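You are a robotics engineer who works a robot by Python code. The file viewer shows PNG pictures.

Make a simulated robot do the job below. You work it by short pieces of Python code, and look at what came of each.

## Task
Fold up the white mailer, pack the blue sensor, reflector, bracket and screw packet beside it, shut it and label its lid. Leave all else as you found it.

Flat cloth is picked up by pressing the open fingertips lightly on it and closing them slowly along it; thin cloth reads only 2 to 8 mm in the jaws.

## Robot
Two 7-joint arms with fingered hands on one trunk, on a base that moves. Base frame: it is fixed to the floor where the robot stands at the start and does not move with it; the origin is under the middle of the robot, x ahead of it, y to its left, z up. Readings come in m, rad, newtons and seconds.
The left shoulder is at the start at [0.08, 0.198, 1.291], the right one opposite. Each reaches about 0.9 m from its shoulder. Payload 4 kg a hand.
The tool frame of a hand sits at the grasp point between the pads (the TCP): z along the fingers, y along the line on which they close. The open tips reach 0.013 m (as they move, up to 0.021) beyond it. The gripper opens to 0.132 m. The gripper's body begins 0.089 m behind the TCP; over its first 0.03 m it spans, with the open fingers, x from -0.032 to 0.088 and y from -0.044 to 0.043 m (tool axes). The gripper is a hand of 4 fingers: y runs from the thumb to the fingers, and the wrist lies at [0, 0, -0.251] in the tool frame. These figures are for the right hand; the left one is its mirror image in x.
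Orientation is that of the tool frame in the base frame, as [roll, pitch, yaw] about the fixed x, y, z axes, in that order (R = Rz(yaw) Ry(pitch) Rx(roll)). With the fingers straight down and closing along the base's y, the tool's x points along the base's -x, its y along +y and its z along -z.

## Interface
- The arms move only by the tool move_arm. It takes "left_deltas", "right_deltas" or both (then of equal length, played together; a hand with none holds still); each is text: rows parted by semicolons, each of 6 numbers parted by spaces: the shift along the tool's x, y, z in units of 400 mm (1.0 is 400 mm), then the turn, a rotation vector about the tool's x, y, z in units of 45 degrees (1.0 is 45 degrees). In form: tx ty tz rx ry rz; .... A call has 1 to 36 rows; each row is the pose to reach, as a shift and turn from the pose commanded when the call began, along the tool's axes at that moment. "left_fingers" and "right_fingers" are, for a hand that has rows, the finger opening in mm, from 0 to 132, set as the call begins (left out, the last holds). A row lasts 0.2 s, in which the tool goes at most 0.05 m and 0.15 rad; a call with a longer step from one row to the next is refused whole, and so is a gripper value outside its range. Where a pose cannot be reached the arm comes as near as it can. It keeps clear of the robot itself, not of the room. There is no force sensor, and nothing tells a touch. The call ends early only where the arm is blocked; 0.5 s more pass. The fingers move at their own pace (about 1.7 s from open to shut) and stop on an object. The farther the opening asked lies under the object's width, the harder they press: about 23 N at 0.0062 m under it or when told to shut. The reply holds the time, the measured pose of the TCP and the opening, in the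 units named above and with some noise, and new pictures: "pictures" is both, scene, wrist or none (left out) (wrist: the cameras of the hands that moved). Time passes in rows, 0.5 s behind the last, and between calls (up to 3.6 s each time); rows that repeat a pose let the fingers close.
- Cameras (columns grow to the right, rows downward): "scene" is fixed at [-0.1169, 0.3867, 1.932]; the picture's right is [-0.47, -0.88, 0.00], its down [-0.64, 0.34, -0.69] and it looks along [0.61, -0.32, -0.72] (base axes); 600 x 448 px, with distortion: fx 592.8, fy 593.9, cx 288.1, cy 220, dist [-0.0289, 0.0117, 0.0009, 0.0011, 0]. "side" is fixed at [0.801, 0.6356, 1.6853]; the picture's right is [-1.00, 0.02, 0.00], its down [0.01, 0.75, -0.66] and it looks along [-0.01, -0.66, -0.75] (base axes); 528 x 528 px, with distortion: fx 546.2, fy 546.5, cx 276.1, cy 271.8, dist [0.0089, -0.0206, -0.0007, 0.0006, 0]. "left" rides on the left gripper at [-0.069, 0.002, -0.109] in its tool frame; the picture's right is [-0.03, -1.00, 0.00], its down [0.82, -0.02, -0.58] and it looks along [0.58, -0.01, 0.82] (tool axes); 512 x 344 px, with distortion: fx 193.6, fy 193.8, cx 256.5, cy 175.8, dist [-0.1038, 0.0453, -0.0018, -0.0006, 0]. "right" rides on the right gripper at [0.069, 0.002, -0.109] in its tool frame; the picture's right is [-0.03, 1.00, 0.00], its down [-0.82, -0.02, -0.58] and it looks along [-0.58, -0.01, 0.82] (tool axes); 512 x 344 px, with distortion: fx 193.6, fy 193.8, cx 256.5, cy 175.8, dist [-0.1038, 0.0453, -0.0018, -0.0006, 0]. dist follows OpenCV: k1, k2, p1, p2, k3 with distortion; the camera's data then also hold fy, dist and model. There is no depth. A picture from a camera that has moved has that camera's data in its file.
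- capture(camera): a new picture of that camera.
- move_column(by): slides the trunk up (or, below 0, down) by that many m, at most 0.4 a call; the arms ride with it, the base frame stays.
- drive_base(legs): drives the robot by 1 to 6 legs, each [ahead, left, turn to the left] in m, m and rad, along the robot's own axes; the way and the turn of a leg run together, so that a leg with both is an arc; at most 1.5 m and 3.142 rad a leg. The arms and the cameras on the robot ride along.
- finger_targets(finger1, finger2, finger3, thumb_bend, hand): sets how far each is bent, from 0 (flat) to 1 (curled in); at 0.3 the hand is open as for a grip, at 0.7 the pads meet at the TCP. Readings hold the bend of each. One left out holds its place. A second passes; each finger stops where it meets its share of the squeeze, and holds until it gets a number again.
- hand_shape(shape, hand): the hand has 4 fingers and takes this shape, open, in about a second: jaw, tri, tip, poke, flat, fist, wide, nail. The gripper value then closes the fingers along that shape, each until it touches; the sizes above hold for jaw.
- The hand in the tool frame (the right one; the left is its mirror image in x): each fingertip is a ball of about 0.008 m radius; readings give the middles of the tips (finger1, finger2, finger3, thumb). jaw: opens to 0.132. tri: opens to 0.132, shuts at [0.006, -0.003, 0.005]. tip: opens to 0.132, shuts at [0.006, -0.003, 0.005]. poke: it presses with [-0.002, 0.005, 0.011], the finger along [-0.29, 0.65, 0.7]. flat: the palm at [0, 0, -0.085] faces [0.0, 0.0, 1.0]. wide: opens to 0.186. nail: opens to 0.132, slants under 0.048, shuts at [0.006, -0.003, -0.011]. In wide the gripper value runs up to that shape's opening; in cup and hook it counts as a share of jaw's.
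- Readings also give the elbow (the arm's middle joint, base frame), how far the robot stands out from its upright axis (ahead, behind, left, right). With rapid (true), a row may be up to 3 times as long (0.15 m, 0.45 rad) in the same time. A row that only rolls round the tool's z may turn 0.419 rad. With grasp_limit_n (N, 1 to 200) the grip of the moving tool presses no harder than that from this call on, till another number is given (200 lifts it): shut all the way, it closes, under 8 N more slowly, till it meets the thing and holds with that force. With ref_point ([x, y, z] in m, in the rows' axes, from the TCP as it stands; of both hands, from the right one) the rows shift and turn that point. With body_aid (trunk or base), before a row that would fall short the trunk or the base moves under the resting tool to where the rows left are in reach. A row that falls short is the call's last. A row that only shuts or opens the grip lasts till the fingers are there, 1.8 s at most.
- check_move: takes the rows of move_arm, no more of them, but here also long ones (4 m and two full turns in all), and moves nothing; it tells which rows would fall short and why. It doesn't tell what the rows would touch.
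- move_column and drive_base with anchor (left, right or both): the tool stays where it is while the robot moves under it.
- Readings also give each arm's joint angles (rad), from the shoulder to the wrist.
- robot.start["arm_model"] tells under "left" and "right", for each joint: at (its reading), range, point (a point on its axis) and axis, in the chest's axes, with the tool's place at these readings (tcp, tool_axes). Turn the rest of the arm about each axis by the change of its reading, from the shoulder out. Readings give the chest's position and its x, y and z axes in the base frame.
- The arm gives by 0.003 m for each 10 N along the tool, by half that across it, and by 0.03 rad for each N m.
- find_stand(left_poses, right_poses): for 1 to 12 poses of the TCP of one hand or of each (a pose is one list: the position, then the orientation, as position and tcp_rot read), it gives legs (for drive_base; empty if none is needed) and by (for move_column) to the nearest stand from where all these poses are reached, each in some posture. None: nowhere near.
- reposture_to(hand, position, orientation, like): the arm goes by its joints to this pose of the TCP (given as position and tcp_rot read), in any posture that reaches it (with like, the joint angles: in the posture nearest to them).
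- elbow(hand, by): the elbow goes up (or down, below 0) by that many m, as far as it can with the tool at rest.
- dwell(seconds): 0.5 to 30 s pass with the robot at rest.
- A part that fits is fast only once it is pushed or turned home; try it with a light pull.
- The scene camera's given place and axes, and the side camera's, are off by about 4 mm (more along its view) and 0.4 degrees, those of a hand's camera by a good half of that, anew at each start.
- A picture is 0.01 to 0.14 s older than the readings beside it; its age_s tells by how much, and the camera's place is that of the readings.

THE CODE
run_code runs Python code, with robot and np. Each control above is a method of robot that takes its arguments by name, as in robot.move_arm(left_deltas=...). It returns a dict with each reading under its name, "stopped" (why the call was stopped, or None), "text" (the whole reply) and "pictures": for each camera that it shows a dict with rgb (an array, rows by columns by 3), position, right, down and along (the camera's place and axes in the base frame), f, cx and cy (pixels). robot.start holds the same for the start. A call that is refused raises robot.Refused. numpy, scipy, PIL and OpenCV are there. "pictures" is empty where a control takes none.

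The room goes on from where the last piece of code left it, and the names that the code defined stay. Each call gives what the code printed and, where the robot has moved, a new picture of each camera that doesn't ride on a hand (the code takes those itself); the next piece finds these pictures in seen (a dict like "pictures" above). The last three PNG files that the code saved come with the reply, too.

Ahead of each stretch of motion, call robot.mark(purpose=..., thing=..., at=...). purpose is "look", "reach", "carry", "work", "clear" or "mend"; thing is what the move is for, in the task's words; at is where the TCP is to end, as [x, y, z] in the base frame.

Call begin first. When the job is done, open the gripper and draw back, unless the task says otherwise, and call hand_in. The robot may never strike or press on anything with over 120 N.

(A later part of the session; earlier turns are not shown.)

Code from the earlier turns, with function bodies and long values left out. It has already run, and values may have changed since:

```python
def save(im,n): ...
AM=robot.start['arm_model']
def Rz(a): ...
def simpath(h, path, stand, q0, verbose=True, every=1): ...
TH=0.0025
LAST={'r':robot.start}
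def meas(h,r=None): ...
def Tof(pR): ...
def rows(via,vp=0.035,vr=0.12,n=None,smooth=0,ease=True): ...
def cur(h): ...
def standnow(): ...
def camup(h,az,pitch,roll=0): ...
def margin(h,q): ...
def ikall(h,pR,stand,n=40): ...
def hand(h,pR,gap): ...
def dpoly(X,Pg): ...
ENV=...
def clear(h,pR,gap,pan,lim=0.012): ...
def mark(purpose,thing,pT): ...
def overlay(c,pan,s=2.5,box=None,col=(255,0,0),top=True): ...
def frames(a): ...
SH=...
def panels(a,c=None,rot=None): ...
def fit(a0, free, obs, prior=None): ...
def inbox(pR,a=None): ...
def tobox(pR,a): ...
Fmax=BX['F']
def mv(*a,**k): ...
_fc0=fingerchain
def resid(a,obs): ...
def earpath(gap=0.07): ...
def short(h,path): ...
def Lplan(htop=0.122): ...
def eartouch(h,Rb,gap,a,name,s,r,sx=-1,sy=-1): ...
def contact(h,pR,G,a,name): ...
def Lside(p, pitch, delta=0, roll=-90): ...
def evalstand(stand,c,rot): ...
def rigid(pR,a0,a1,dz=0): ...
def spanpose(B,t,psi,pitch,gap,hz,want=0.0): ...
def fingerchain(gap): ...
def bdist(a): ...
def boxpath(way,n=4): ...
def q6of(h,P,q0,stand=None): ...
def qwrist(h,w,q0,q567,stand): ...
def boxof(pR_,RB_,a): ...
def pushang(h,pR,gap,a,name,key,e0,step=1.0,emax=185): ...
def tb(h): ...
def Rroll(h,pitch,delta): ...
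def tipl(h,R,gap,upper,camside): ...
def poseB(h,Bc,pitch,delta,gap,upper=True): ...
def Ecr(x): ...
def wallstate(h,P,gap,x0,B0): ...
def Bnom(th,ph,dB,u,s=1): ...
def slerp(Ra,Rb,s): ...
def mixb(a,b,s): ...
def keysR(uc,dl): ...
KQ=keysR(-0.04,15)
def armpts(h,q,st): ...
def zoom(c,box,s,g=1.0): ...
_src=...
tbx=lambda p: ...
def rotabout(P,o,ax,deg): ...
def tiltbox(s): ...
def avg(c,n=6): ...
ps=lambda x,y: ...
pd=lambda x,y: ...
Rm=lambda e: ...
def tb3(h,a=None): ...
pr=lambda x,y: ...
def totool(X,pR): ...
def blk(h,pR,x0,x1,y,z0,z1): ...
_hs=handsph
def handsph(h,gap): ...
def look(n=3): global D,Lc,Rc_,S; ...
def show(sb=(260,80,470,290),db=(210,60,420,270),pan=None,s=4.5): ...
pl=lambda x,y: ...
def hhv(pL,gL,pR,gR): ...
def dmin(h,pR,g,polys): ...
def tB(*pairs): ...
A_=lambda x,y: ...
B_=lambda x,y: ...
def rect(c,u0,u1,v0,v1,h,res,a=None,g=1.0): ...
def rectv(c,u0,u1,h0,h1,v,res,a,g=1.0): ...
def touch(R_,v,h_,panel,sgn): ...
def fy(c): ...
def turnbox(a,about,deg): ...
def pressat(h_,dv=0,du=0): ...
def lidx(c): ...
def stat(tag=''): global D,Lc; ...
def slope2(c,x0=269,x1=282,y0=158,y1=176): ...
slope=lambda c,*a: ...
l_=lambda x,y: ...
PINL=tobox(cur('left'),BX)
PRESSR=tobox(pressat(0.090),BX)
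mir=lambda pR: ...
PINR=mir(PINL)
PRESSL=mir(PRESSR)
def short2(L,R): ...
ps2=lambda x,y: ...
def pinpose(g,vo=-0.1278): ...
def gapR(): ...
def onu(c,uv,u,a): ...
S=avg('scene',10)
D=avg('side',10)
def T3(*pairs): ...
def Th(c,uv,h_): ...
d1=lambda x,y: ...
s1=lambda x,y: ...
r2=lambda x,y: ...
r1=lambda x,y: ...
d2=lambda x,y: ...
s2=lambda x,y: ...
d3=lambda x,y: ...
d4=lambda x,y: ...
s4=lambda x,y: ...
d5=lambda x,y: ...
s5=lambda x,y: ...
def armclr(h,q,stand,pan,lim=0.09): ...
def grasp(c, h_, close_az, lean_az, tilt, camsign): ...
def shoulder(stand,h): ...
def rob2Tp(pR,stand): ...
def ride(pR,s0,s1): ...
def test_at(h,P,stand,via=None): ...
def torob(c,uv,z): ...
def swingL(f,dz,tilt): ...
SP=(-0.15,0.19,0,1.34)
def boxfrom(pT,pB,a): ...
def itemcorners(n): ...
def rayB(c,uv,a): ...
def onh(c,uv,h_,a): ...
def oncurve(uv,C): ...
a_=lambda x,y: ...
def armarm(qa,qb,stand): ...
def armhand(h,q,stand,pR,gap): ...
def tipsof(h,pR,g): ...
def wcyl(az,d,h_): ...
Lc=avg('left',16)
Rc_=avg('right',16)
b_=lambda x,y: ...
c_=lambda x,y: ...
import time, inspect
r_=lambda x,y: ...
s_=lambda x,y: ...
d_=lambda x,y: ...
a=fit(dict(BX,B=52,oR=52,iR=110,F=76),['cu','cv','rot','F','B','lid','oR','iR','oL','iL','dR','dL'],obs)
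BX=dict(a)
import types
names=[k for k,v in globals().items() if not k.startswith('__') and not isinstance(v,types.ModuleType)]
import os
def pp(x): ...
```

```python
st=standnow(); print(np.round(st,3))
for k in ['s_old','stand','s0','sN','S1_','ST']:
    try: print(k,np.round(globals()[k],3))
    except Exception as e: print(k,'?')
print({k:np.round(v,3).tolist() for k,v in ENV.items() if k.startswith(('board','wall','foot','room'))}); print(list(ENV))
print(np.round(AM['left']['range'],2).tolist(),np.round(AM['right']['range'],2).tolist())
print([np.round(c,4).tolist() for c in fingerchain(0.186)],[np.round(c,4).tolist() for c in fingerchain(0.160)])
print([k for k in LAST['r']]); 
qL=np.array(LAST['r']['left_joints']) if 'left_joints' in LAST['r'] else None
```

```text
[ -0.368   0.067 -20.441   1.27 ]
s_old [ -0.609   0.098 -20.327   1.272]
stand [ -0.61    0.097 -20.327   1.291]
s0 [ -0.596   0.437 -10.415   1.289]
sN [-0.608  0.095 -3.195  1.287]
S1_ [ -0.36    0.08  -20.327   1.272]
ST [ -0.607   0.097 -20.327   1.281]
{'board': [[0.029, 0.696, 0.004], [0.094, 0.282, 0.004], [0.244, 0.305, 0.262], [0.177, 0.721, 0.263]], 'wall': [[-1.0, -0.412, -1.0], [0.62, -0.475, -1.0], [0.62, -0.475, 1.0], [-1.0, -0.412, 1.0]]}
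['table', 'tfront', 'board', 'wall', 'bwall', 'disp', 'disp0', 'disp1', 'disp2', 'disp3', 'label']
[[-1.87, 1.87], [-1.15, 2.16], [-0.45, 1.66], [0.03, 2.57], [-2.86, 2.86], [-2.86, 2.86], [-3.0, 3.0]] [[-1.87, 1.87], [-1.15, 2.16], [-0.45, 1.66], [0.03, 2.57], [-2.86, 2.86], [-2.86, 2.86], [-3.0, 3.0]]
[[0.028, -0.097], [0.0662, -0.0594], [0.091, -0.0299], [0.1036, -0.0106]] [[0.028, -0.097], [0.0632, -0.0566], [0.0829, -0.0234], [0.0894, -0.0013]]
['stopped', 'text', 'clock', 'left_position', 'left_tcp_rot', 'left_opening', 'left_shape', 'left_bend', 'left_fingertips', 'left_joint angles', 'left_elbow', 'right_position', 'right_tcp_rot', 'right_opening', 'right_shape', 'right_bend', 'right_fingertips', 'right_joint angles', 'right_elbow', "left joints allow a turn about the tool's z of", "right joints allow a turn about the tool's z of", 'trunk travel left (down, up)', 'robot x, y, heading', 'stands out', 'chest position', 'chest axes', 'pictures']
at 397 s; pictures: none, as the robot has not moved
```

```python
def qnow(h): return np.array(LAST['r'][h+'_joint angles'])
print(np.round(qnow('left'),2),np.round(qnow('right'),2))
def pp(x): return np.round(x[0],4).tolist(),'x',np.round(x[1][:,0],2).tolist(),'y',np.round(x[1][:,1],2).tolist(),'z',np.round(x[1][:,2],2).tolist()
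SPAN=(np.array([0.0,-0.099,0.035]),camup('right',90,15,0))
def evalposes(stand,bx,items):
    for nm,h,P in items:
        PT_=inbox(P,bx); sols=ikall(h,PT_,stand,16)
        if not sols: print('  ',nm,'NO IK'); continue
        out=[]
        for q in sols[:3]:
            A=armpts(h,q,stand)
            out.append('%s m%.2f d%.2f %s'%(np.round(q,1).tolist(),margin(h,q).min(),np.linalg.norm(A[5]-A[1]),armclr(h,q,stand,{},0.095)))
        print('  ',nm,' | '.join(out))
items=[('span','right',SPAN),('L7','left',mir(KQ[7])),('L9','left',mir(KQ[9])),('pinL','left',PINL),('pressR','right',PRESSR),('R7','right',KQ[7]),('pinR','right',PINR),('pressL','left',PRESSL)]
t0=time.time()
for stand_,c in [(st,(0.17,-0.07,-30)),(st,(0.12,-0.08,-25)),((-0.607,0.097,-20.3,1.281),(-0.02,0.02,-30))]:
    print(np.round(stand_,2),c); evalposes(stand_,dict(cu=c[0],cv=c[1],rot=c[2]),items)
print(time.time()-t0)
```

```text
[ 0.06  0.83  0.36  0.25  1.26 -1.55  0.52] [-0.39 -0.19  1.05  1.42  0.84 -2.07  0.51]
[ -0.37   0.07 -20.44   1.27] (0.17, -0.07, -30)
   span [0.2, -0.2, 1.1, 0.5, 1.9, -1.9, 0.5] m0.48 d0.53 {'wall': 0.085} | [0.2, -0.1, 0.8, 0.8, -2.5, 1.9, 2.5] m0.40 d0.53 {'wall': 0.085}
   L7 [0.4, 0.2, 0.8, 0.8, 2.0, -2.6, -0.6] m0.28 d0.52 {'board': 0.069}
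   L9 [0.2, 0.1, 0.9, 1.0, 2.5, 2.7, 0.3] m0.15 d0.49 {}
   pinL [-0.0, -0.2, 1.0, 1.2, 0.9, -2.3, -0.8] m0.58 d0.43 {} | [-0.0, 0.2, 0.4, 1.7, 2.1, 2.6, 0.4] m0.26 d0.43 {}
   pressR [-0.4, 0.4, 0.6, 1.0, 1.1, -1.7, -0.3] m0.99 d0.53 {}
   R7 [0.1, -0.2, 0.6, 1.7, 1.6, -2.1, -0.4] m0.80 d0.40 {} | [0.1, -0.6, 1.4, 1.0, -2.8, 1.8, 1.2] m0.02 d0.40 {}
   pinR [-0.4, -0.2, 1.0, 1.2, 0.7, -2.3, -0.1] m0.53 d0.42 {} | [-0.4, 0.0, 0.6, 1.6, 2.0, 2.6, 1.1] m0.28 d0.42 {}
   pressL [-0.1, 0.3, 0.6, 1.0, 1.6, -2.2, -0.4] m0.63 d0.53 {}
[ -0.37   0.07 -20.44   1.27] (0.12, -0.08, -25)
   span [0.3, -0.1, 0.8, 0.8, 2.1, -2.2, 0.7] m0.69 d0.53 {'wall': 0.06} | [0.3, 0.4, -0.4, 1.7, -2.6, 2.2, 2.4] m0.02 d0.53 {'wall': 0.06}
   L7 [0.4, -0.2, 1.1, 1.0, 2.0, -2.5, -0.6] m0.35 d0.45 {'board': 0.079}
   L9 [0.1, -0.2, 1.1, 1.2, 1.6, -2.6, -0.4] m0.22 d0.42 {}
   pinL [-0.1, -0.2, 0.8, 1.6, 1.0, -2.5, -0.5] m0.33 d0.38 {} | [-0.1, -0.7, 1.6, 0.9, 2.5, 2.0, 1.0] m0.04 d0.38 {}
   pressR [-0.3, 0.3, 0.4, 1.4, 1.3, -2.0, -0.2] m0.87 d0.49 {}
   R7 [0.2, -0.1, 0.4, 1.8, 1.8, -2.3, -0.3] m0.55 d0.39 {}
   pinR [-0.3, -0.2, 0.8, 1.6, 0.9, -2.5, -0.1] m0.33 d0.38 {} | [-0.3, -0.2, 0.7, 1.7, 2.0, 2.6, 0.9] m0.25 d0.38 {}
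   pressL [-0.2, 0.3, 0.3, 1.5, 1.6, -2.3, -0.2] m0.61 d0.49 {}
[ -0.61   0.1  -20.3    1.28] (-0.02, 0.02, -30)
   span [0.0, 0.1, 0.4, 1.0, 1.8, -1.7, 0.6] m0.86 d0.55 {} | [0.0, 0.1, 0.4, 1.0, -2.4, 1.7, 2.7] m0.34 d0.55 {}
   L7 [0.5, 0.4, 0.8, 0.4, 1.9, -2.5, -0.9] m0.34 d0.58 {} | [0.5, 0.6, 0.1, 1.1, 2.8, 2.8, 0.1] m0.02 d0.58 {}
   L9 [0.3, 0.2, 1.0, 0.7, 1.5, -2.5, -0.8] m0.32 d0.53 {} | [0.3, 0.3, 0.8, 0.8, 2.6, 2.6, 0.2] m0.23 d0.53 {}
   pinL [0.1, 0.0, 0.7, 1.3, 1.0, -2.3, -0.9] m0.54 d0.46 {} | [0.1, 0.1, 0.5, 1.4, 2.3, 2.4, 0.4] m0.46 d0.46 {}
   pressR [-0.5, 0.7, 0.2, 0.9, 1.0, -1.5, -0.4] m0.66 d0.59 {}
   R7 [-0.1, -0.1, 0.5, 1.6, 1.4, -1.8, -0.5] m0.94 d0.43 {} | [-0.1, -0.5, 1.5, 0.8, -2.8, 1.5, 1.4] m0.08 d0.43 {}
   pinR [-0.5, 0.1, 0.7, 1.3, 0.7, -2.3, -0.0] m0.52 d0.48 {} | [-0.5, 0.2, 0.5, 1.4, 2.1, 2.4, 1.3] m0.46 d0.48 {}
   pressL [-0.0, 0.3, 0.9, 0.6, 1.6, -2.2, -0.7] m0.56 d0.55 {}
10.16637635231018
at 397 s; pictures: none, as the robot has not moved
```

```python
def spanK(tu,tv,fv,h_,pitch=15,gap=0.186):
    # thumb-side upper tip at (tu,tv); finger-side upper tip at v=fv
    y,z=fingerchain(gap)[3]; psi=np.degrees(np.arcsin((fv-tv)/(2*y))); R=camup('right',90+psi,pitch,0)
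    sy=-1 if R[0,1]>0 else 1
    p=np.array([tu,tv,0])-R@[0.018,sy*y,z]; p[2]=h_; return p,R
def pen(h,P,gap,a,n):
    X,r,k=hand(h,P,gap); F=frames(a)[n]; Pg=np.c_[np.array(SH[n],float),np.zeros(len(SH[n]))]@F[0].T+F[1]
    d=dpoly(X,Pg)-r-TH/2; i=d.argmin(); return d[i],X[i],int(k[i])
def pushed(h,P,gap,a,n,a0):
    x=a0
    while x<110:
        d,X,k=pen(h,P,gap,dict(a,**{n:x}),n)
        if d>-0.0002: break
        x+=0.5
    return x,np.round(X,3).tolist(),round(d*1000,1)
a0=dict(BX,cu=0,cv=0,rot=0)
KS=[spanK(-0.060,-0.185,-0.156,0.028),spanK(-0.060,-0.131,-0.103,0.028),spanK(-0.078,-0.129,-0.103,0.028),spanK(-0.091,-0.1255,-0.103,0.028),spanK(-0.0985,-0.119,-0.103,0.028),spanK(-0.101,-0.110,-0.102,0.032),spanK(-0.102,-0.101,-0.101,0.040)]
path=rows(KS,vp=0.004,vr=0.02,ease=False)
o_,b_,f_=47,46,76
for P in path[::1]:
    # wall follows: smallest angle from the last one downward that is free
    o=o_
    while o>47 and pen('right',P,0.186,dict(a0,oR=o-0.5),'oR')[0]>-0.0002: o-=0.5
    ro=pushed('right',P,0.186,a0,'oR',o); o_=ro[0]
    rb=pushed('right',P,0.186,a0,'B',b_); b_=rb[0]; rf_=pushed('right',P,0.186,a0,'F',76)
    a1=dict(a0,oR=o_,B=b_,F=rf_[0]); pn=panels(a1)
    print(np.round(P[0],3),'o',ro,'B',rb[0],rb[2],'F',rf_[0],rf_[2],[c for c in clear('right',P,0.186,{k:pn[k] for k in ('lid','dR','iR','eFR','eBR')},0.004) if not c.startswith(('table','tfront'))])
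```

```text
[ 0.042 -0.161  0.028] o (47, [-0.06, -0.181, 0.048], np.float64(4.4)) B 46 31.0 F 76 62.8 []
[ 0.042 -0.157  0.028] o (47, [-0.06, -0.177, 0.048], np.float64(1.5)) B 46 27.5 F 76 59.2 []
[ 0.042 -0.153  0.028] o (48.0, [-0.06, -0.173, 0.048], np.float64(-0.1)) B 46 24.0 F 76 55.6 []
[ 0.042 -0.149  0.028] o (50.5, [-0.06, -0.169, 0.048], np.float64(0.1)) B 46 20.7 F 76 52.1 []
[ 0.042 -0.146  0.028] o (53.0, [-0.06, -0.165, 0.048], np.float64(-0.0)) B 46 17.4 F 76 48.7 []
[ 0.042 -0.142  0.028] o (56.0, [-0.06, -0.161, 0.048], np.float64(0.2)) B 46 14.4 F 76 45.3 []
[ 0.042 -0.138  0.028] o (59.0, [-0.06, -0.157, 0.048], np.float64(0.2)) B 46 11.7 F 76 42.0 []
[ 0.042 -0.134  0.028] o (62.0, [-0.06, -0.154, 0.048], np.float64(-0.0)) B 46 9.3 F 76 38.8 []
[ 0.042 -0.13   0.028] o (65.5, [-0.06, -0.15, 0.048], np.float64(0.0)) B 46 7.5 F 76 35.7 []
[ 0.042 -0.126  0.028] o (69.0, [-0.06, -0.146, 0.048], np.float64(-0.2)) B 46 5.8 F 76 32.7 []
[ 0.042 -0.122  0.028] o (73.0, [-0.06, -0.142, 0.048], np.float64(-0.1)) B 46 3.8 F 76 29.9 []
[ 0.042 -0.118  0.028] o (77.5, [-0.06, -0.138, 0.048], np.float64(0.2)) B 46 2.4 F 76 27.3 ['eBR/dist 3']
[ 0.042 -0.114  0.028] o (81.5, [-0.06, -0.134, 0.048], np.float64(-0.2)) B 46 0.1 F 76 25.0 ['lid/dist 3', 'dR/dist 3', 'eBR/dist 0']
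[ 0.041 -0.111  0.028] o (85.0, [-0.061, -0.131, 0.048], np.float64(-0.1)) B 47.5 0.4 F 76 22.6 ['lid/dist 3', 'dR/dist 3', 'eBR/dist 1']
[ 0.037 -0.111  0.028] o (85.5, [-0.065, -0.13, 0.048], np.float64(-0.1)) B 49.5 0.2 F 76 19.1 ['lid/dist 4', 'dR/dist 4', 'eBR/dist 0']
[ 0.033 -0.111  0.028] o (86.0, [-0.069, -0.13, 0.048], np.float64(-0.1)) B 52.0 0.4 F 76 15.7 ['eBR/dist 0']
[ 0.029 -0.111  0.028] o (86.5, [-0.073, -0.13, 0.048], np.float64(-0.1)) B 54.5 0.4 F 76 12.5 ['eBR/dist 0']
[ 0.025 -0.111  0.028] o (87.0, [-0.077, -0.129, 0.048], np.float64(-0.1)) B 57.0 0.1 F 76 9.5 ['eBR/dist 0']
[ 0.021 -0.11   0.028] o (87.5, [-0.081, -0.128, 0.048], np.float64(-0.0)) B 60.0 0.3 F 76 6.5 ['eBR/dist 0']
[ 0.018 -0.11   0.028] o (85.5, [-0.085, -0.127, 0.048], np.float64(0.0)) B 63.0 0.2 F 76 3.8 ['eFR/tip 3', 'eBR/dist 0']
[ 0.014 -0.109  0.028] o (81.5, [-0.084, -0.132, 0.05], np.float64(0.0)) B 66.0 -0.1 F 76 1.9 ['eFR/tip 2', 'eBR/dist -0']
[ 0.01  -0.108  0.028] o (78.5, [-0.083, -0.136, 0.051], np.float64(0.1)) B 69.5 -0.0 F 76 0.4 ['eFR/tip 0', 'eBR/dist -0']
[ 0.006 -0.106  0.028] o (76.5, [-0.082, -0.138, 0.053], np.float64(-0.0)) B 73.0 -0.0 F 76.5 -0.0 ['eFR/tip -0', 'eBR/dist -0']
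[ 0.004 -0.104  0.029] o (79.0, [0.087, -0.134, 0.057], np.float64(0.0)) B 76.5 0.0 F 76 -0.2 ['eFR/dist -0', 'eBR/dist 0']
[ 0.003 -0.102  0.031] o (82.0, [0.086, -0.133, 0.059], np.float64(-0.1)) B 79.0 -0.0 F 79.5 -0.1 ['eFR/dist -0', 'eBR/dist -0']
[ 0.002 -0.1    0.033] o (85.5, [-0.083, -0.132, 0.06], np.float64(0.1)) B 81.0 -0.1 F 82.5 0.0 ['eFR/dist 0', 'eBR/dist -0']
[ 0.002 -0.098  0.037] o (88.5, [-0.084, -0.129, 0.063], np.float64(0.2)) B 82.5 -0.0 F 84.0 0.1 ['eFR/dist 0', 'eBR/dist -0']
[ 0.002 -0.095  0.04 ] o (91.0, [-0.085, -0.125, 0.067], np.float64(0.2)) B 85.0 -0.0 F 87.5 -0.1 ['eFR/fing -0', 'eBR/fing -0']
at 397 s; pictures: none, as the robot has not moved
```

```python
KS=[spanK(-0.054,-0.190,-0.160,0.027),spanK(-0.054,-0.132,-0.104,0.027),spanK(-0.078,-0.130,-0.104,0.027),spanK(-0.091,-0.1265,-0.104,0.027),spanK(-0.0995,-0.120,-0.104,0.028),spanK(-0.102,-0.111,-0.103,0.032),spanK(-0.103,-0.102,-0.102,0.040)]
c0=cur('right'); cb=tobox(c0,BX); print(pp(cb))
K0=KS[0]
via=[cb,(np.array([-0.015,-0.185,0.135]),slerp(cb[1],K0[1],0.3)),(np.array([0.025,-0.205,0.085]),slerp(cb[1],K0[1],0.75)),(np.array([0.047,-0.190,0.035]),K0[1]),K0]
PA=rows([inbox(x) for x in via],vp=0.03,vr=0.13,smooth=1)
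pan=panels(BX); q=qnow('right'); qL=qnow('left')
for i,P in enumerate(PA):
    q,e=simpath('right',[P],st,q,False); g=min(0.186,0.088+i*0.016)
    print(i,np.round(tobox(P,BX)[0],3),'e%.3f'%e,np.round(q,1),clear('right',P,g,pan,0.012),armclr('right',q,st,{},0.09),'Larm',armhand('left',qL,st,P,g),armarm(qL,q,st))
for P in KS[1:]:
    q,e=simpath('right',[inbox(P)],st,q,False); A=armpts('right',q,st); print('e%.3f'%e,np.round(q,1),np.round(A[3],2),np.round(A[5],2),armclr('right',q,st,{},0.09),armhand('left',qL,st,inbox(P),0.186),round(hhv(cur('left'),0,inbox(P),0.186),3))
print(short('right',PA+rows([inbox(x) for x in KS],vp=0.02,ease=False)))
print(np.round(cur('left')[0],4),np.round(Tof(meas('left'))[0],4) if isinstance(meas('left'),tuple) else meas('left'))
```

```text
([-0.0306, -0.1343, 0.138], 'x', [-1.0, -0.0, 0.0], 'y', [-0.0, 0.82, 0.57], 'z', [-0.0, 0.57, -0.82])
0 [-0.029 -0.141  0.138] e0.000 [-0.4 -0.2  1.   1.5  0.9 -2.1  0.5] [] {} Larm 0.157 0.264
1 [-0.024 -0.154  0.137] e0.000 [-0.3 -0.2  1.   1.5  1.  -2.   0.6] [] {} Larm 0.171 0.284
2 [-0.02  -0.168  0.136] e0.000 [-0.2 -0.3  1.   1.6  1.  -2.   0.7] [] {} Larm 0.183 0.303
3 [-0.016 -0.181  0.135] e0.000 [-0.2 -0.3  1.   1.7  1.1 -2.   0.7] [] {} Larm 0.198 0.322
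4 [-0.01  -0.187  0.129] e0.000 [-0.1 -0.4  0.9  1.7  1.1 -1.9  0.7] [] {} Larm 0.211 0.338
5 [-0.003 -0.191  0.12 ] e0.000 [-0.1 -0.4  0.9  1.7  1.2 -1.8  0.7] [] {} Larm 0.225 0.353
6 [ 0.004 -0.194  0.111] e0.000 [-0.  -0.4  0.8  1.7  1.2 -1.7  0.7] [] {} Larm 0.244 0.368
7 [ 0.011 -0.198  0.103] e0.000 [ 0.  -0.4  0.8  1.7  1.3 -1.7  0.7] [] {} Larm 0.261 0.382
8 [ 0.018 -0.201  0.094] e0.000 [ 0.1 -0.4  0.7  1.7  1.3 -1.6  0.7] [] {} Larm 0.264 0.395
9 [ 0.025 -0.205  0.085] e0.000 [ 0.1 -0.4  0.7  1.7  1.3 -1.5  0.7] [] {} Larm 0.264 0.395
10 [ 0.032 -0.2    0.07 ] e0.000 [ 0.1 -0.4  0.6  1.7  1.4 -1.4  0.7] [] {} Larm 0.264 0.395
11 [ 0.039 -0.196  0.054] e0.000 [ 0.1 -0.4  0.6  1.6  1.4 -1.3  0.7] [] {} Larm 0.265 0.395
12 [ 0.046 -0.191  0.038] e0.000 [ 0.1 -0.4  0.5  1.6  1.5 -1.2  0.7] [] {} Larm 0.268 0.395
13 [ 0.047 -0.178  0.03 ] e0.000 [ 0.1 -0.4  0.5  1.5  1.5 -1.1  0.6] ['table/tip 10'] {} Larm 0.266 0.395
14 [ 0.048 -0.17   0.027] e0.000 [ 0.1 -0.3  0.5  1.5  1.5 -1.1  0.6] ['table/tip 7'] {} Larm 0.264 0.395
e0.000 [-0.  -0.2  0.5  1.4  1.4 -1.   0.6] [-0.32 -0.16  0.1 ] [-0.03 -0.26  0.09] {'table': 0.085, 'tfront': 0.085} 0.223 0.132
e0.000 [-0.1 -0.2  0.5  1.4  1.3 -0.9  0.7] [-0.33 -0.15  0.1 ] [-0.03 -0.23  0.09] {'table': 0.086, 'tfront': 0.086} 0.221 0.121
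e0.000 [-0.1 -0.3  0.5  1.4  1.2 -0.8  0.7] [-0.34 -0.15  0.1 ] [-0.04 -0.22  0.09] {'table': 0.087, 'tfront': 0.087} 0.216 0.115
e0.000 [-0.2 -0.3  0.5  1.5  1.2 -0.7  0.7] [-0.34 -0.15  0.1 ] [-0.04 -0.2   0.09] {'table': 0.088, 'tfront': 0.088} 0.209 0.111
e0.000 [-0.2 -0.3  0.5  1.5  1.1 -0.7  0.8] [-0.34 -0.15  0.1 ] [-0.04 -0.19  0.1 ] {} 0.201 0.109
e0.000 [-0.3 -0.3  0.6  1.5  0.9 -0.6  0.9] [-0.34 -0.15  0.1 ] [-0.04 -0.18  0.11] {} 0.19 0.109
every row is in reach
[ 0.3319 -0.1232  0.0169] [ 0.3355 -0.1243  0.0268]
at 397 s; pictures: scene, side
```

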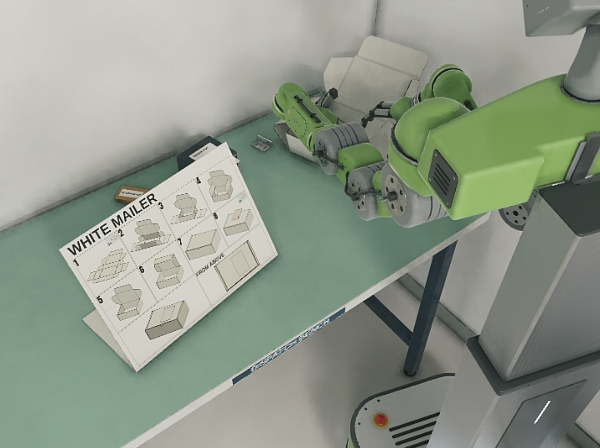

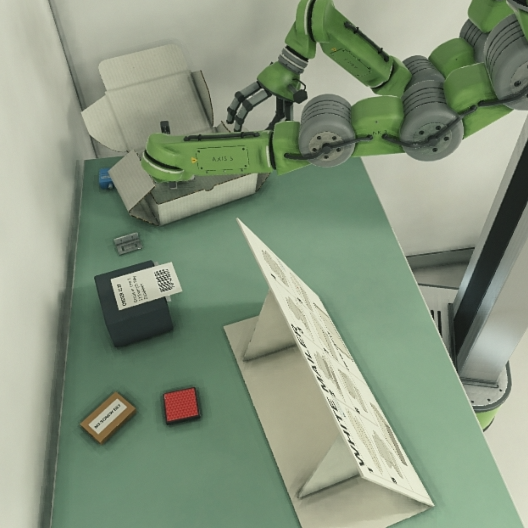

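```python
mark('mend','white mailer: span front and back walls',inbox(KS[-1])[0])
cl=cur('left'); Lp=rows([cl,(cl[0]+[0.001,0,-0.004],cl[1])],n=len(PA))
r=mv(L=Lp,R=PA,rf=186)
look(3); pan=panels(BX)
save(np.hstack([overlay(S,pan,4.5,(250,20,460,230)),overlay(D,pan,4.5,(70,30,330,240))]),'a.png')
save(overlay(Rc_,pan,3.7,(0,0,512,344)),'b.png')
print(tb3('right'))
```

```text
TEXT ["left joints allow a turn about the tool's z of: [3.491, -2.618]", "right joints allow a turn about the tool's z of: [2.793, -3.665]"]
rows 15 clock 400.3
left T [ 0.3356 -0.1244  0.0267] err mm [ 2.7 -1.2 13.8] deg [-0.  -0.6  0.3] open 0.0 q [0.066, 0.848, 0.339, 0.248, 1.262, -1.543, 0.515]
right T [ 0.1392 -0.1763  0.0269] err mm [-1.2 -0.9 -0.1] deg [-0.1 -0.2 -0. ] open 0.1846 q [0.08, -0.452, 0.702, 1.367, 1.487, -1.063, 0.555]
[[ 0.1514 -0.1638  0.048 ]
 [ 0.1523 -0.1734  0.0139]
 [-0.0518 -0.2035  0.0124]
 [-0.0499 -0.1936  0.0475]]
at 400 s; pictures: scene, side, b.png
```

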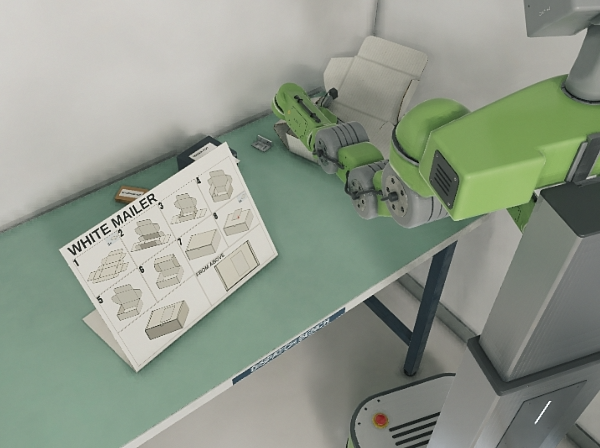

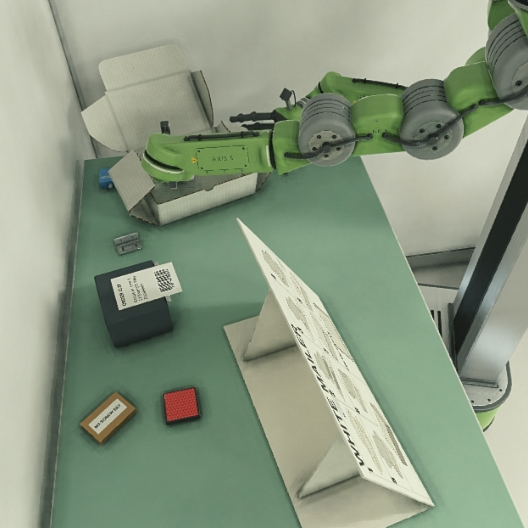

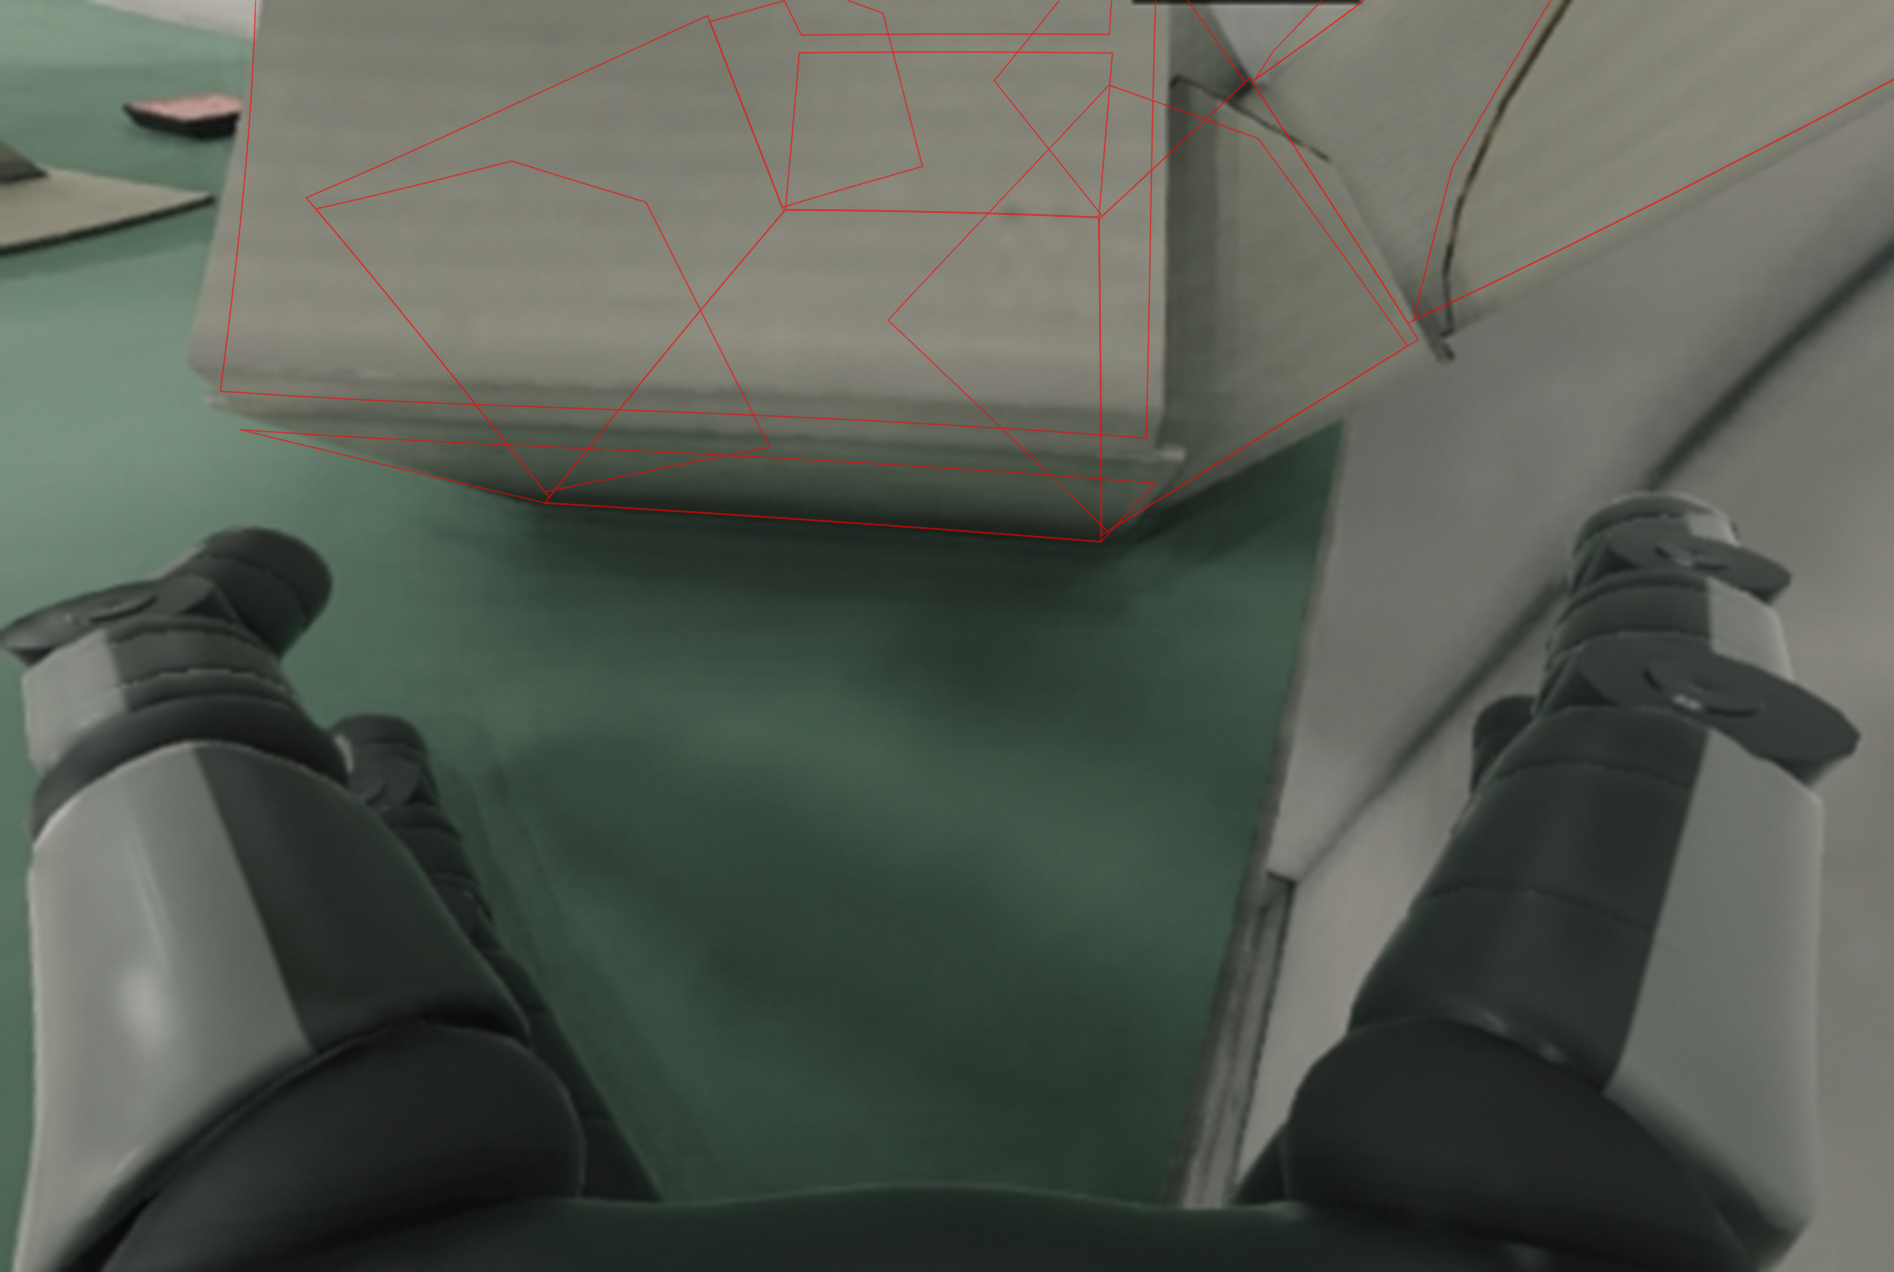

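```python
obs=[(Rc_,r_(207,403),'oR',(-0.0775,-0.197,-0.00125)),(Rc_,r_(1185,455),'oR',(0.0775,-0.197,-0.00125)),(Rc_,r_(1450,360),'B',(0.156,-0.115,-0.00125)),
(Rc_,r_(1300,445),'B',(0.08,-0.116,-0.00125),(0.156,-0.116,-0.00125)),(Rc_,r_(800,520),'base',(-0.07,-0.1175,-0.001),(0.07,-0.1175,-0.001)),(Rc_,r_(1177,77),'eBR',(0.138,-0.189)),(Rc_,r_(1328,160),'eBR',(0.151,-0.166))]
a=fit(BX,['cu','cv','oR','B','eBR'],obs); print(resid(a,obs)); print(Rz(-BX['rot'])@[a['cu']-BX['cu'],a['cv']-BX['cv'],0])
save(overlay(Rc_,panels(a),3.7,(0,0,512,344)),'b.png')
```

```text
{'cu': (0.2886, 0.0012), 'cv': (-0.0851, 0.001), 'oR': (51.4929, 0.9045), 'B': (41.3472, 0.9241), 'eBR': (86.7925, 3.3148)} rms 0.95 max 2.52
[('oR', (-0.0775, -0.197, -0.00125), np.float64(4.3)), ('oR', (0.0775, -0.197, -0.00125), np.float64(1.4)), ('B', (0.156, -0.115, -0.00125), np.float64(2.3)), ('B', (0.08, -0.116, -0.00125), np.float64(1.1)), ('base', (-0.07, -0.1175, -0.001), np.float64(1.7)), ('eBR', (0.138, -0.189), np.float64(1.8)), ('eBR', (0.151, -0.166), np.float64(1.6))]
[ 0.0024 -0.0019  0.    ]
at 400 s; pictures: b.png
```

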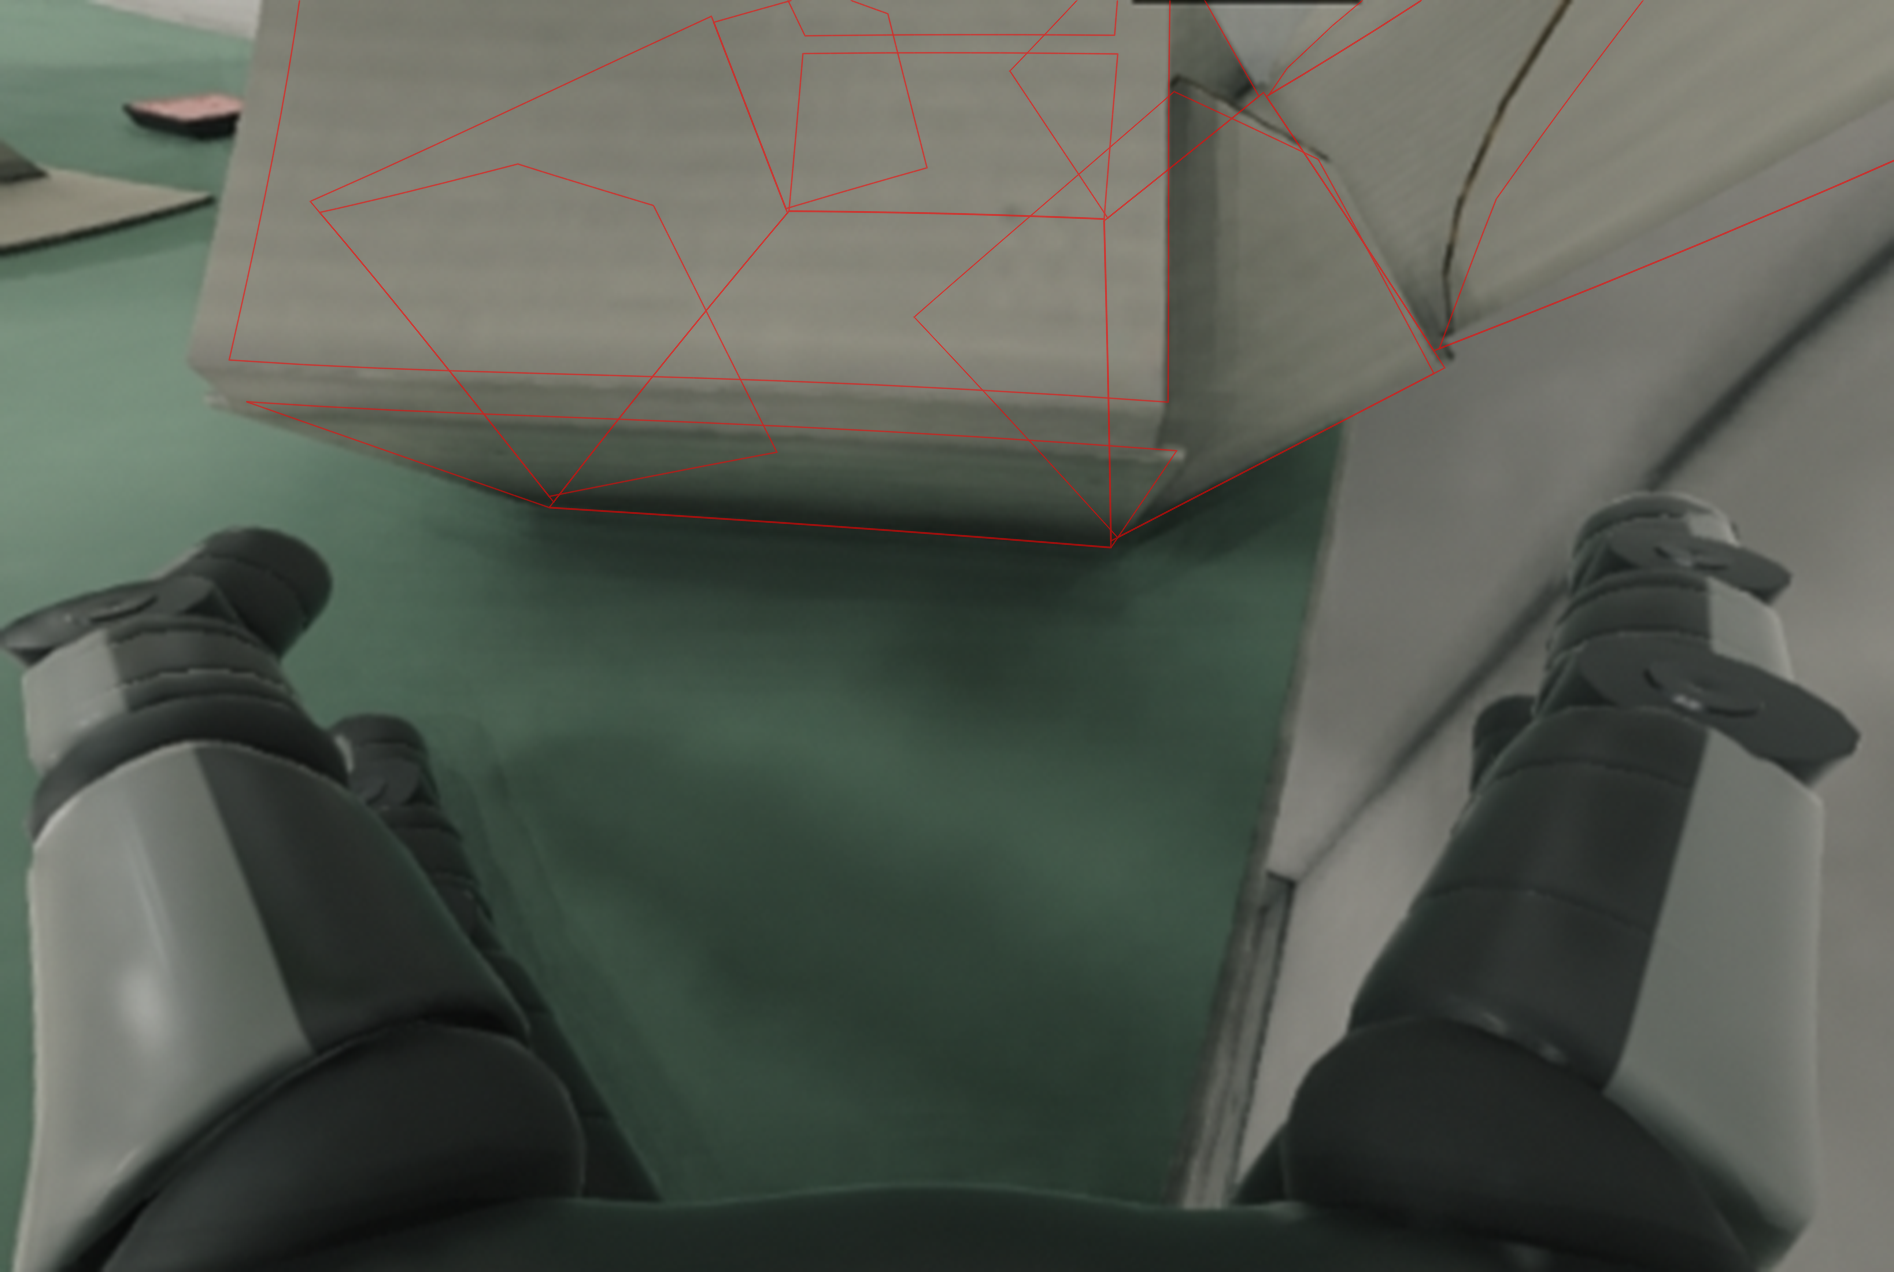

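```python
BX=dict(BX,cu=0.2892,cv=-0.0837,B=43)
KS=[spanK(-0.047,-0.170,-0.142,0.026),spanK(-0.047,-0.133,-0.105,0.026),spanK(-0.078,-0.131,-0.104,0.027),spanK(-0.091,-0.1275,-0.104,0.027),spanK(-0.0995,-0.121,-0.104,0.028),spanK(-0.102,-0.112,-0.103,0.032),spanK(-0.103,-0.103,-0.103,0.040)]
PA=rows([cur('right')]+[inbox(x) for x in KS[:3]],vp=0.012,vr=0.05)
r=mv(R=PA)
look(3); pan=panels(BX)
def show2(pan=None):
    f=(lambda c,b,s:overlay(c,pan,s,b)) if pan else zoom
    save(np.hstack([f(S,(250,10,460,220),4.5),f(D,(70,20,300,230),4.5)]),'a.png'); save(np.hstack([f(Lc,(0,0,512,344),1.9),f(Rc_,(0,0,512,344),1.9)]),'b.png')
show2(panels(dict(BX,B=57,oR=86)))
print(tb3('right'))
```

```text
TEXT ["right joints allow a turn about the tool's z of: [2.967, -3.665]"]
rows 9 clock 402.5
right T [ 0.1861 -0.1386  0.0294] err mm [-2.3 -0.5  2.4] deg [-0.  -0.5  0.3] open 0.1861 q [-0.082, -0.346, 0.688, 1.274, 1.365, -0.873, 0.585]
[[ 0.1278 -0.1094  0.0511]
 [ 0.1279 -0.1179  0.0165]
 [-0.0765 -0.146   0.0146]
 [-0.0762 -0.1378  0.0514]]
at 402 s; pictures: scene, side, a.png, b.png
```

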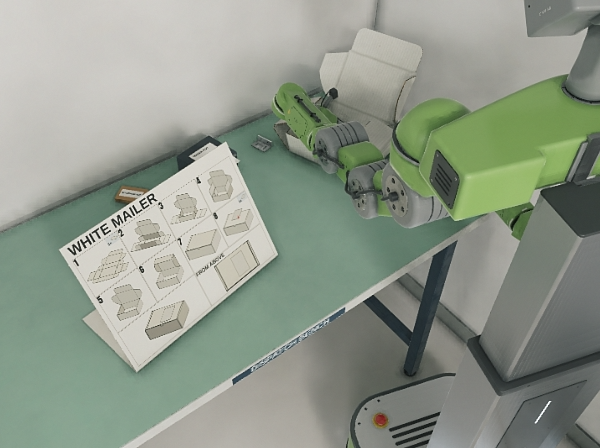

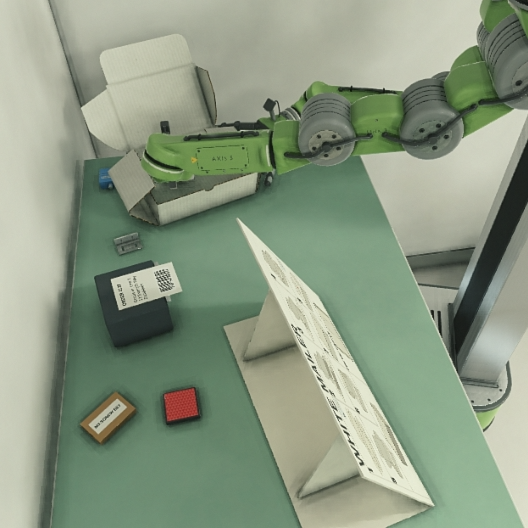

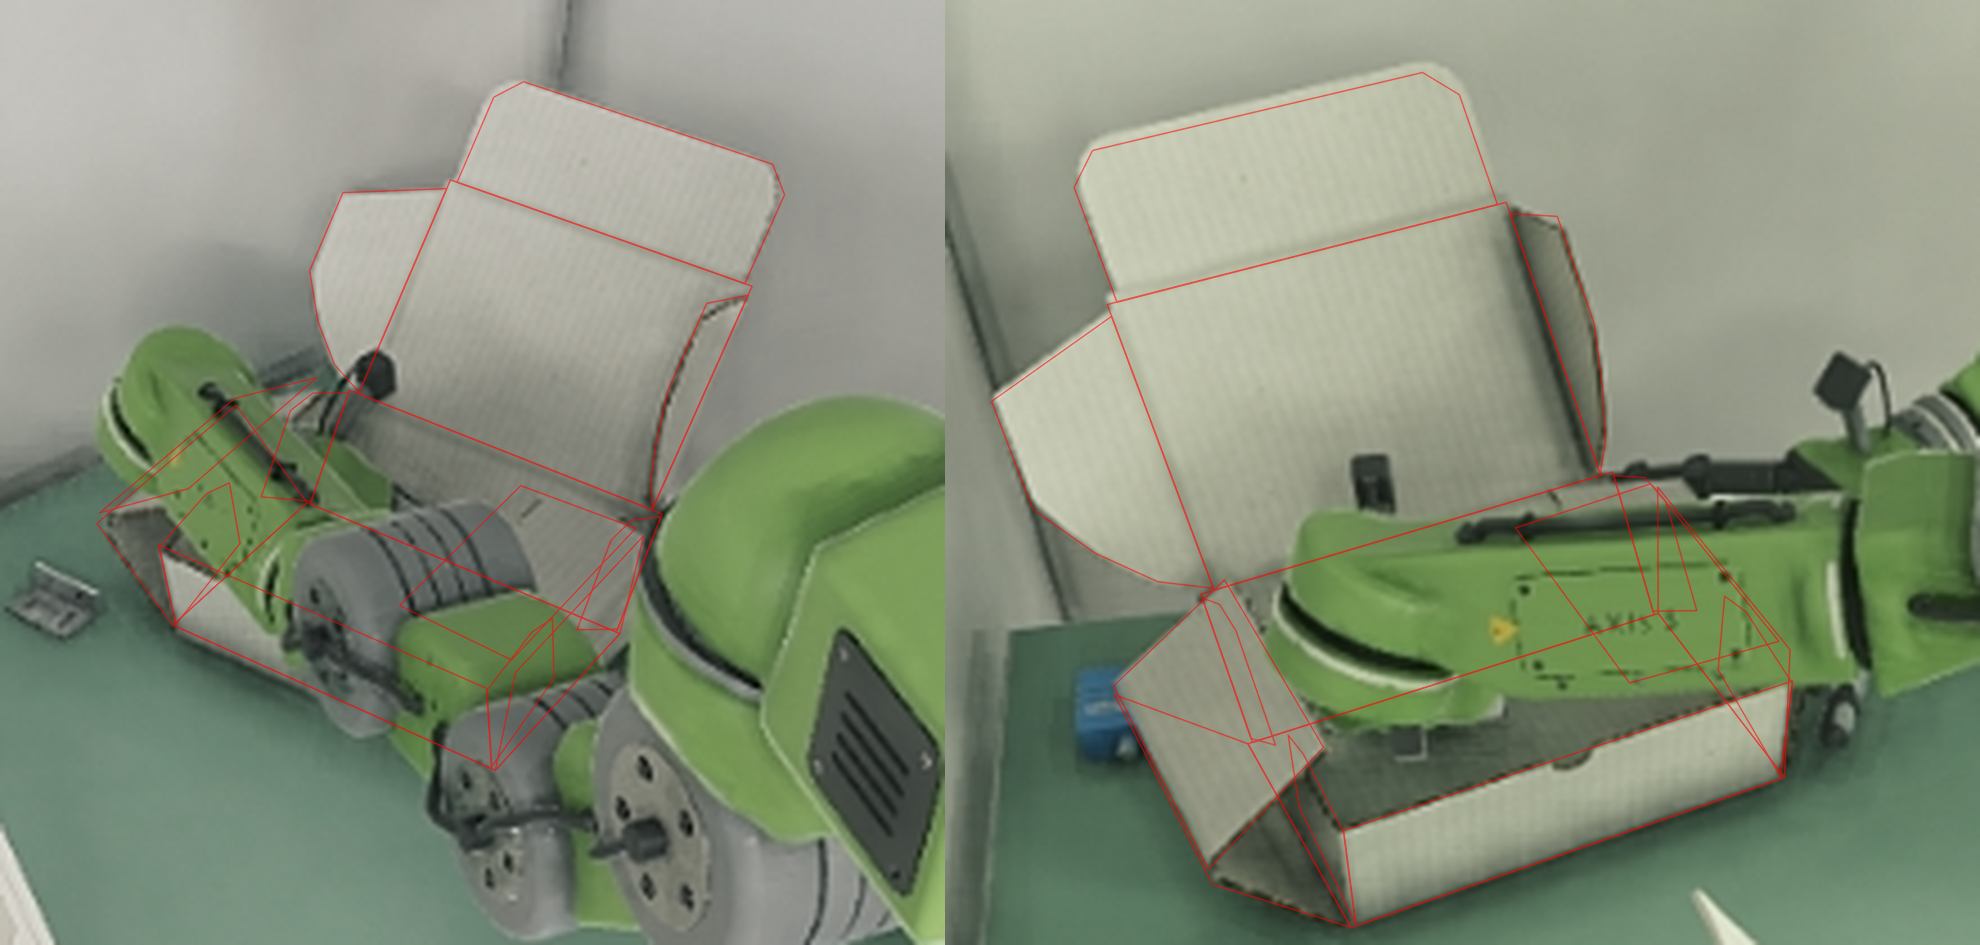

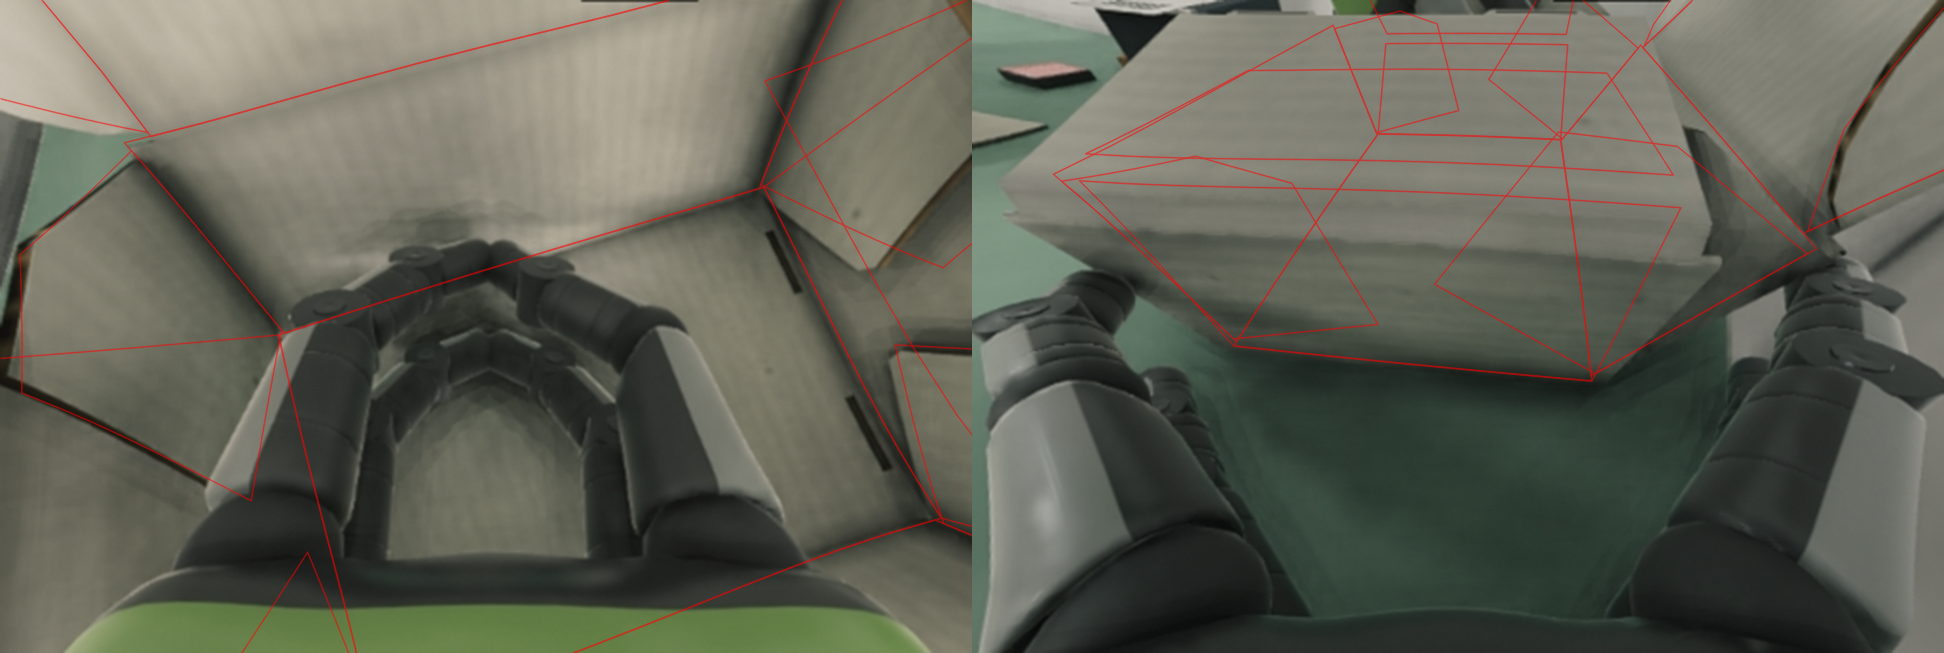

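```python
KS2=[spanK(-0.092,-0.125,-0.101,0.027),spanK(-0.1005,-0.118,-0.101,0.028),spanK(-0.103,-0.109,-0.100,0.032),spanK(-0.1035,-0.100,-0.100,0.039)]
PA=rows([cur('right')]+[inbox(x) for x in KS2],vp=0.008,vr=0.04)
r=mv(R=PA)
look(3); show2(panels(dict(BX,B=82,F=84,oR=88)))
print(tb3('right'))
```

```text
TEXT ["right joints allow a turn about the tool's z of: [2.967, -4.014]"]
rows 7 clock 404.4
right T [ 0.1957 -0.1104  0.0386] err mm [-2.9 -0.2 -0.4] deg [ 0.3 -0.  -0. ] open 0.1853 q [-0.255, -0.438, 0.789, 1.278, 1.018, -0.576, 0.813]
[[ 0.1033 -0.1063  0.0594]
 [ 0.1019 -0.1149  0.0248]
 [-0.1044 -0.1151  0.0249]
 [-0.1019 -0.1065  0.0606]]
at 404 s; pictures: scene, side, a.png, b.png
```

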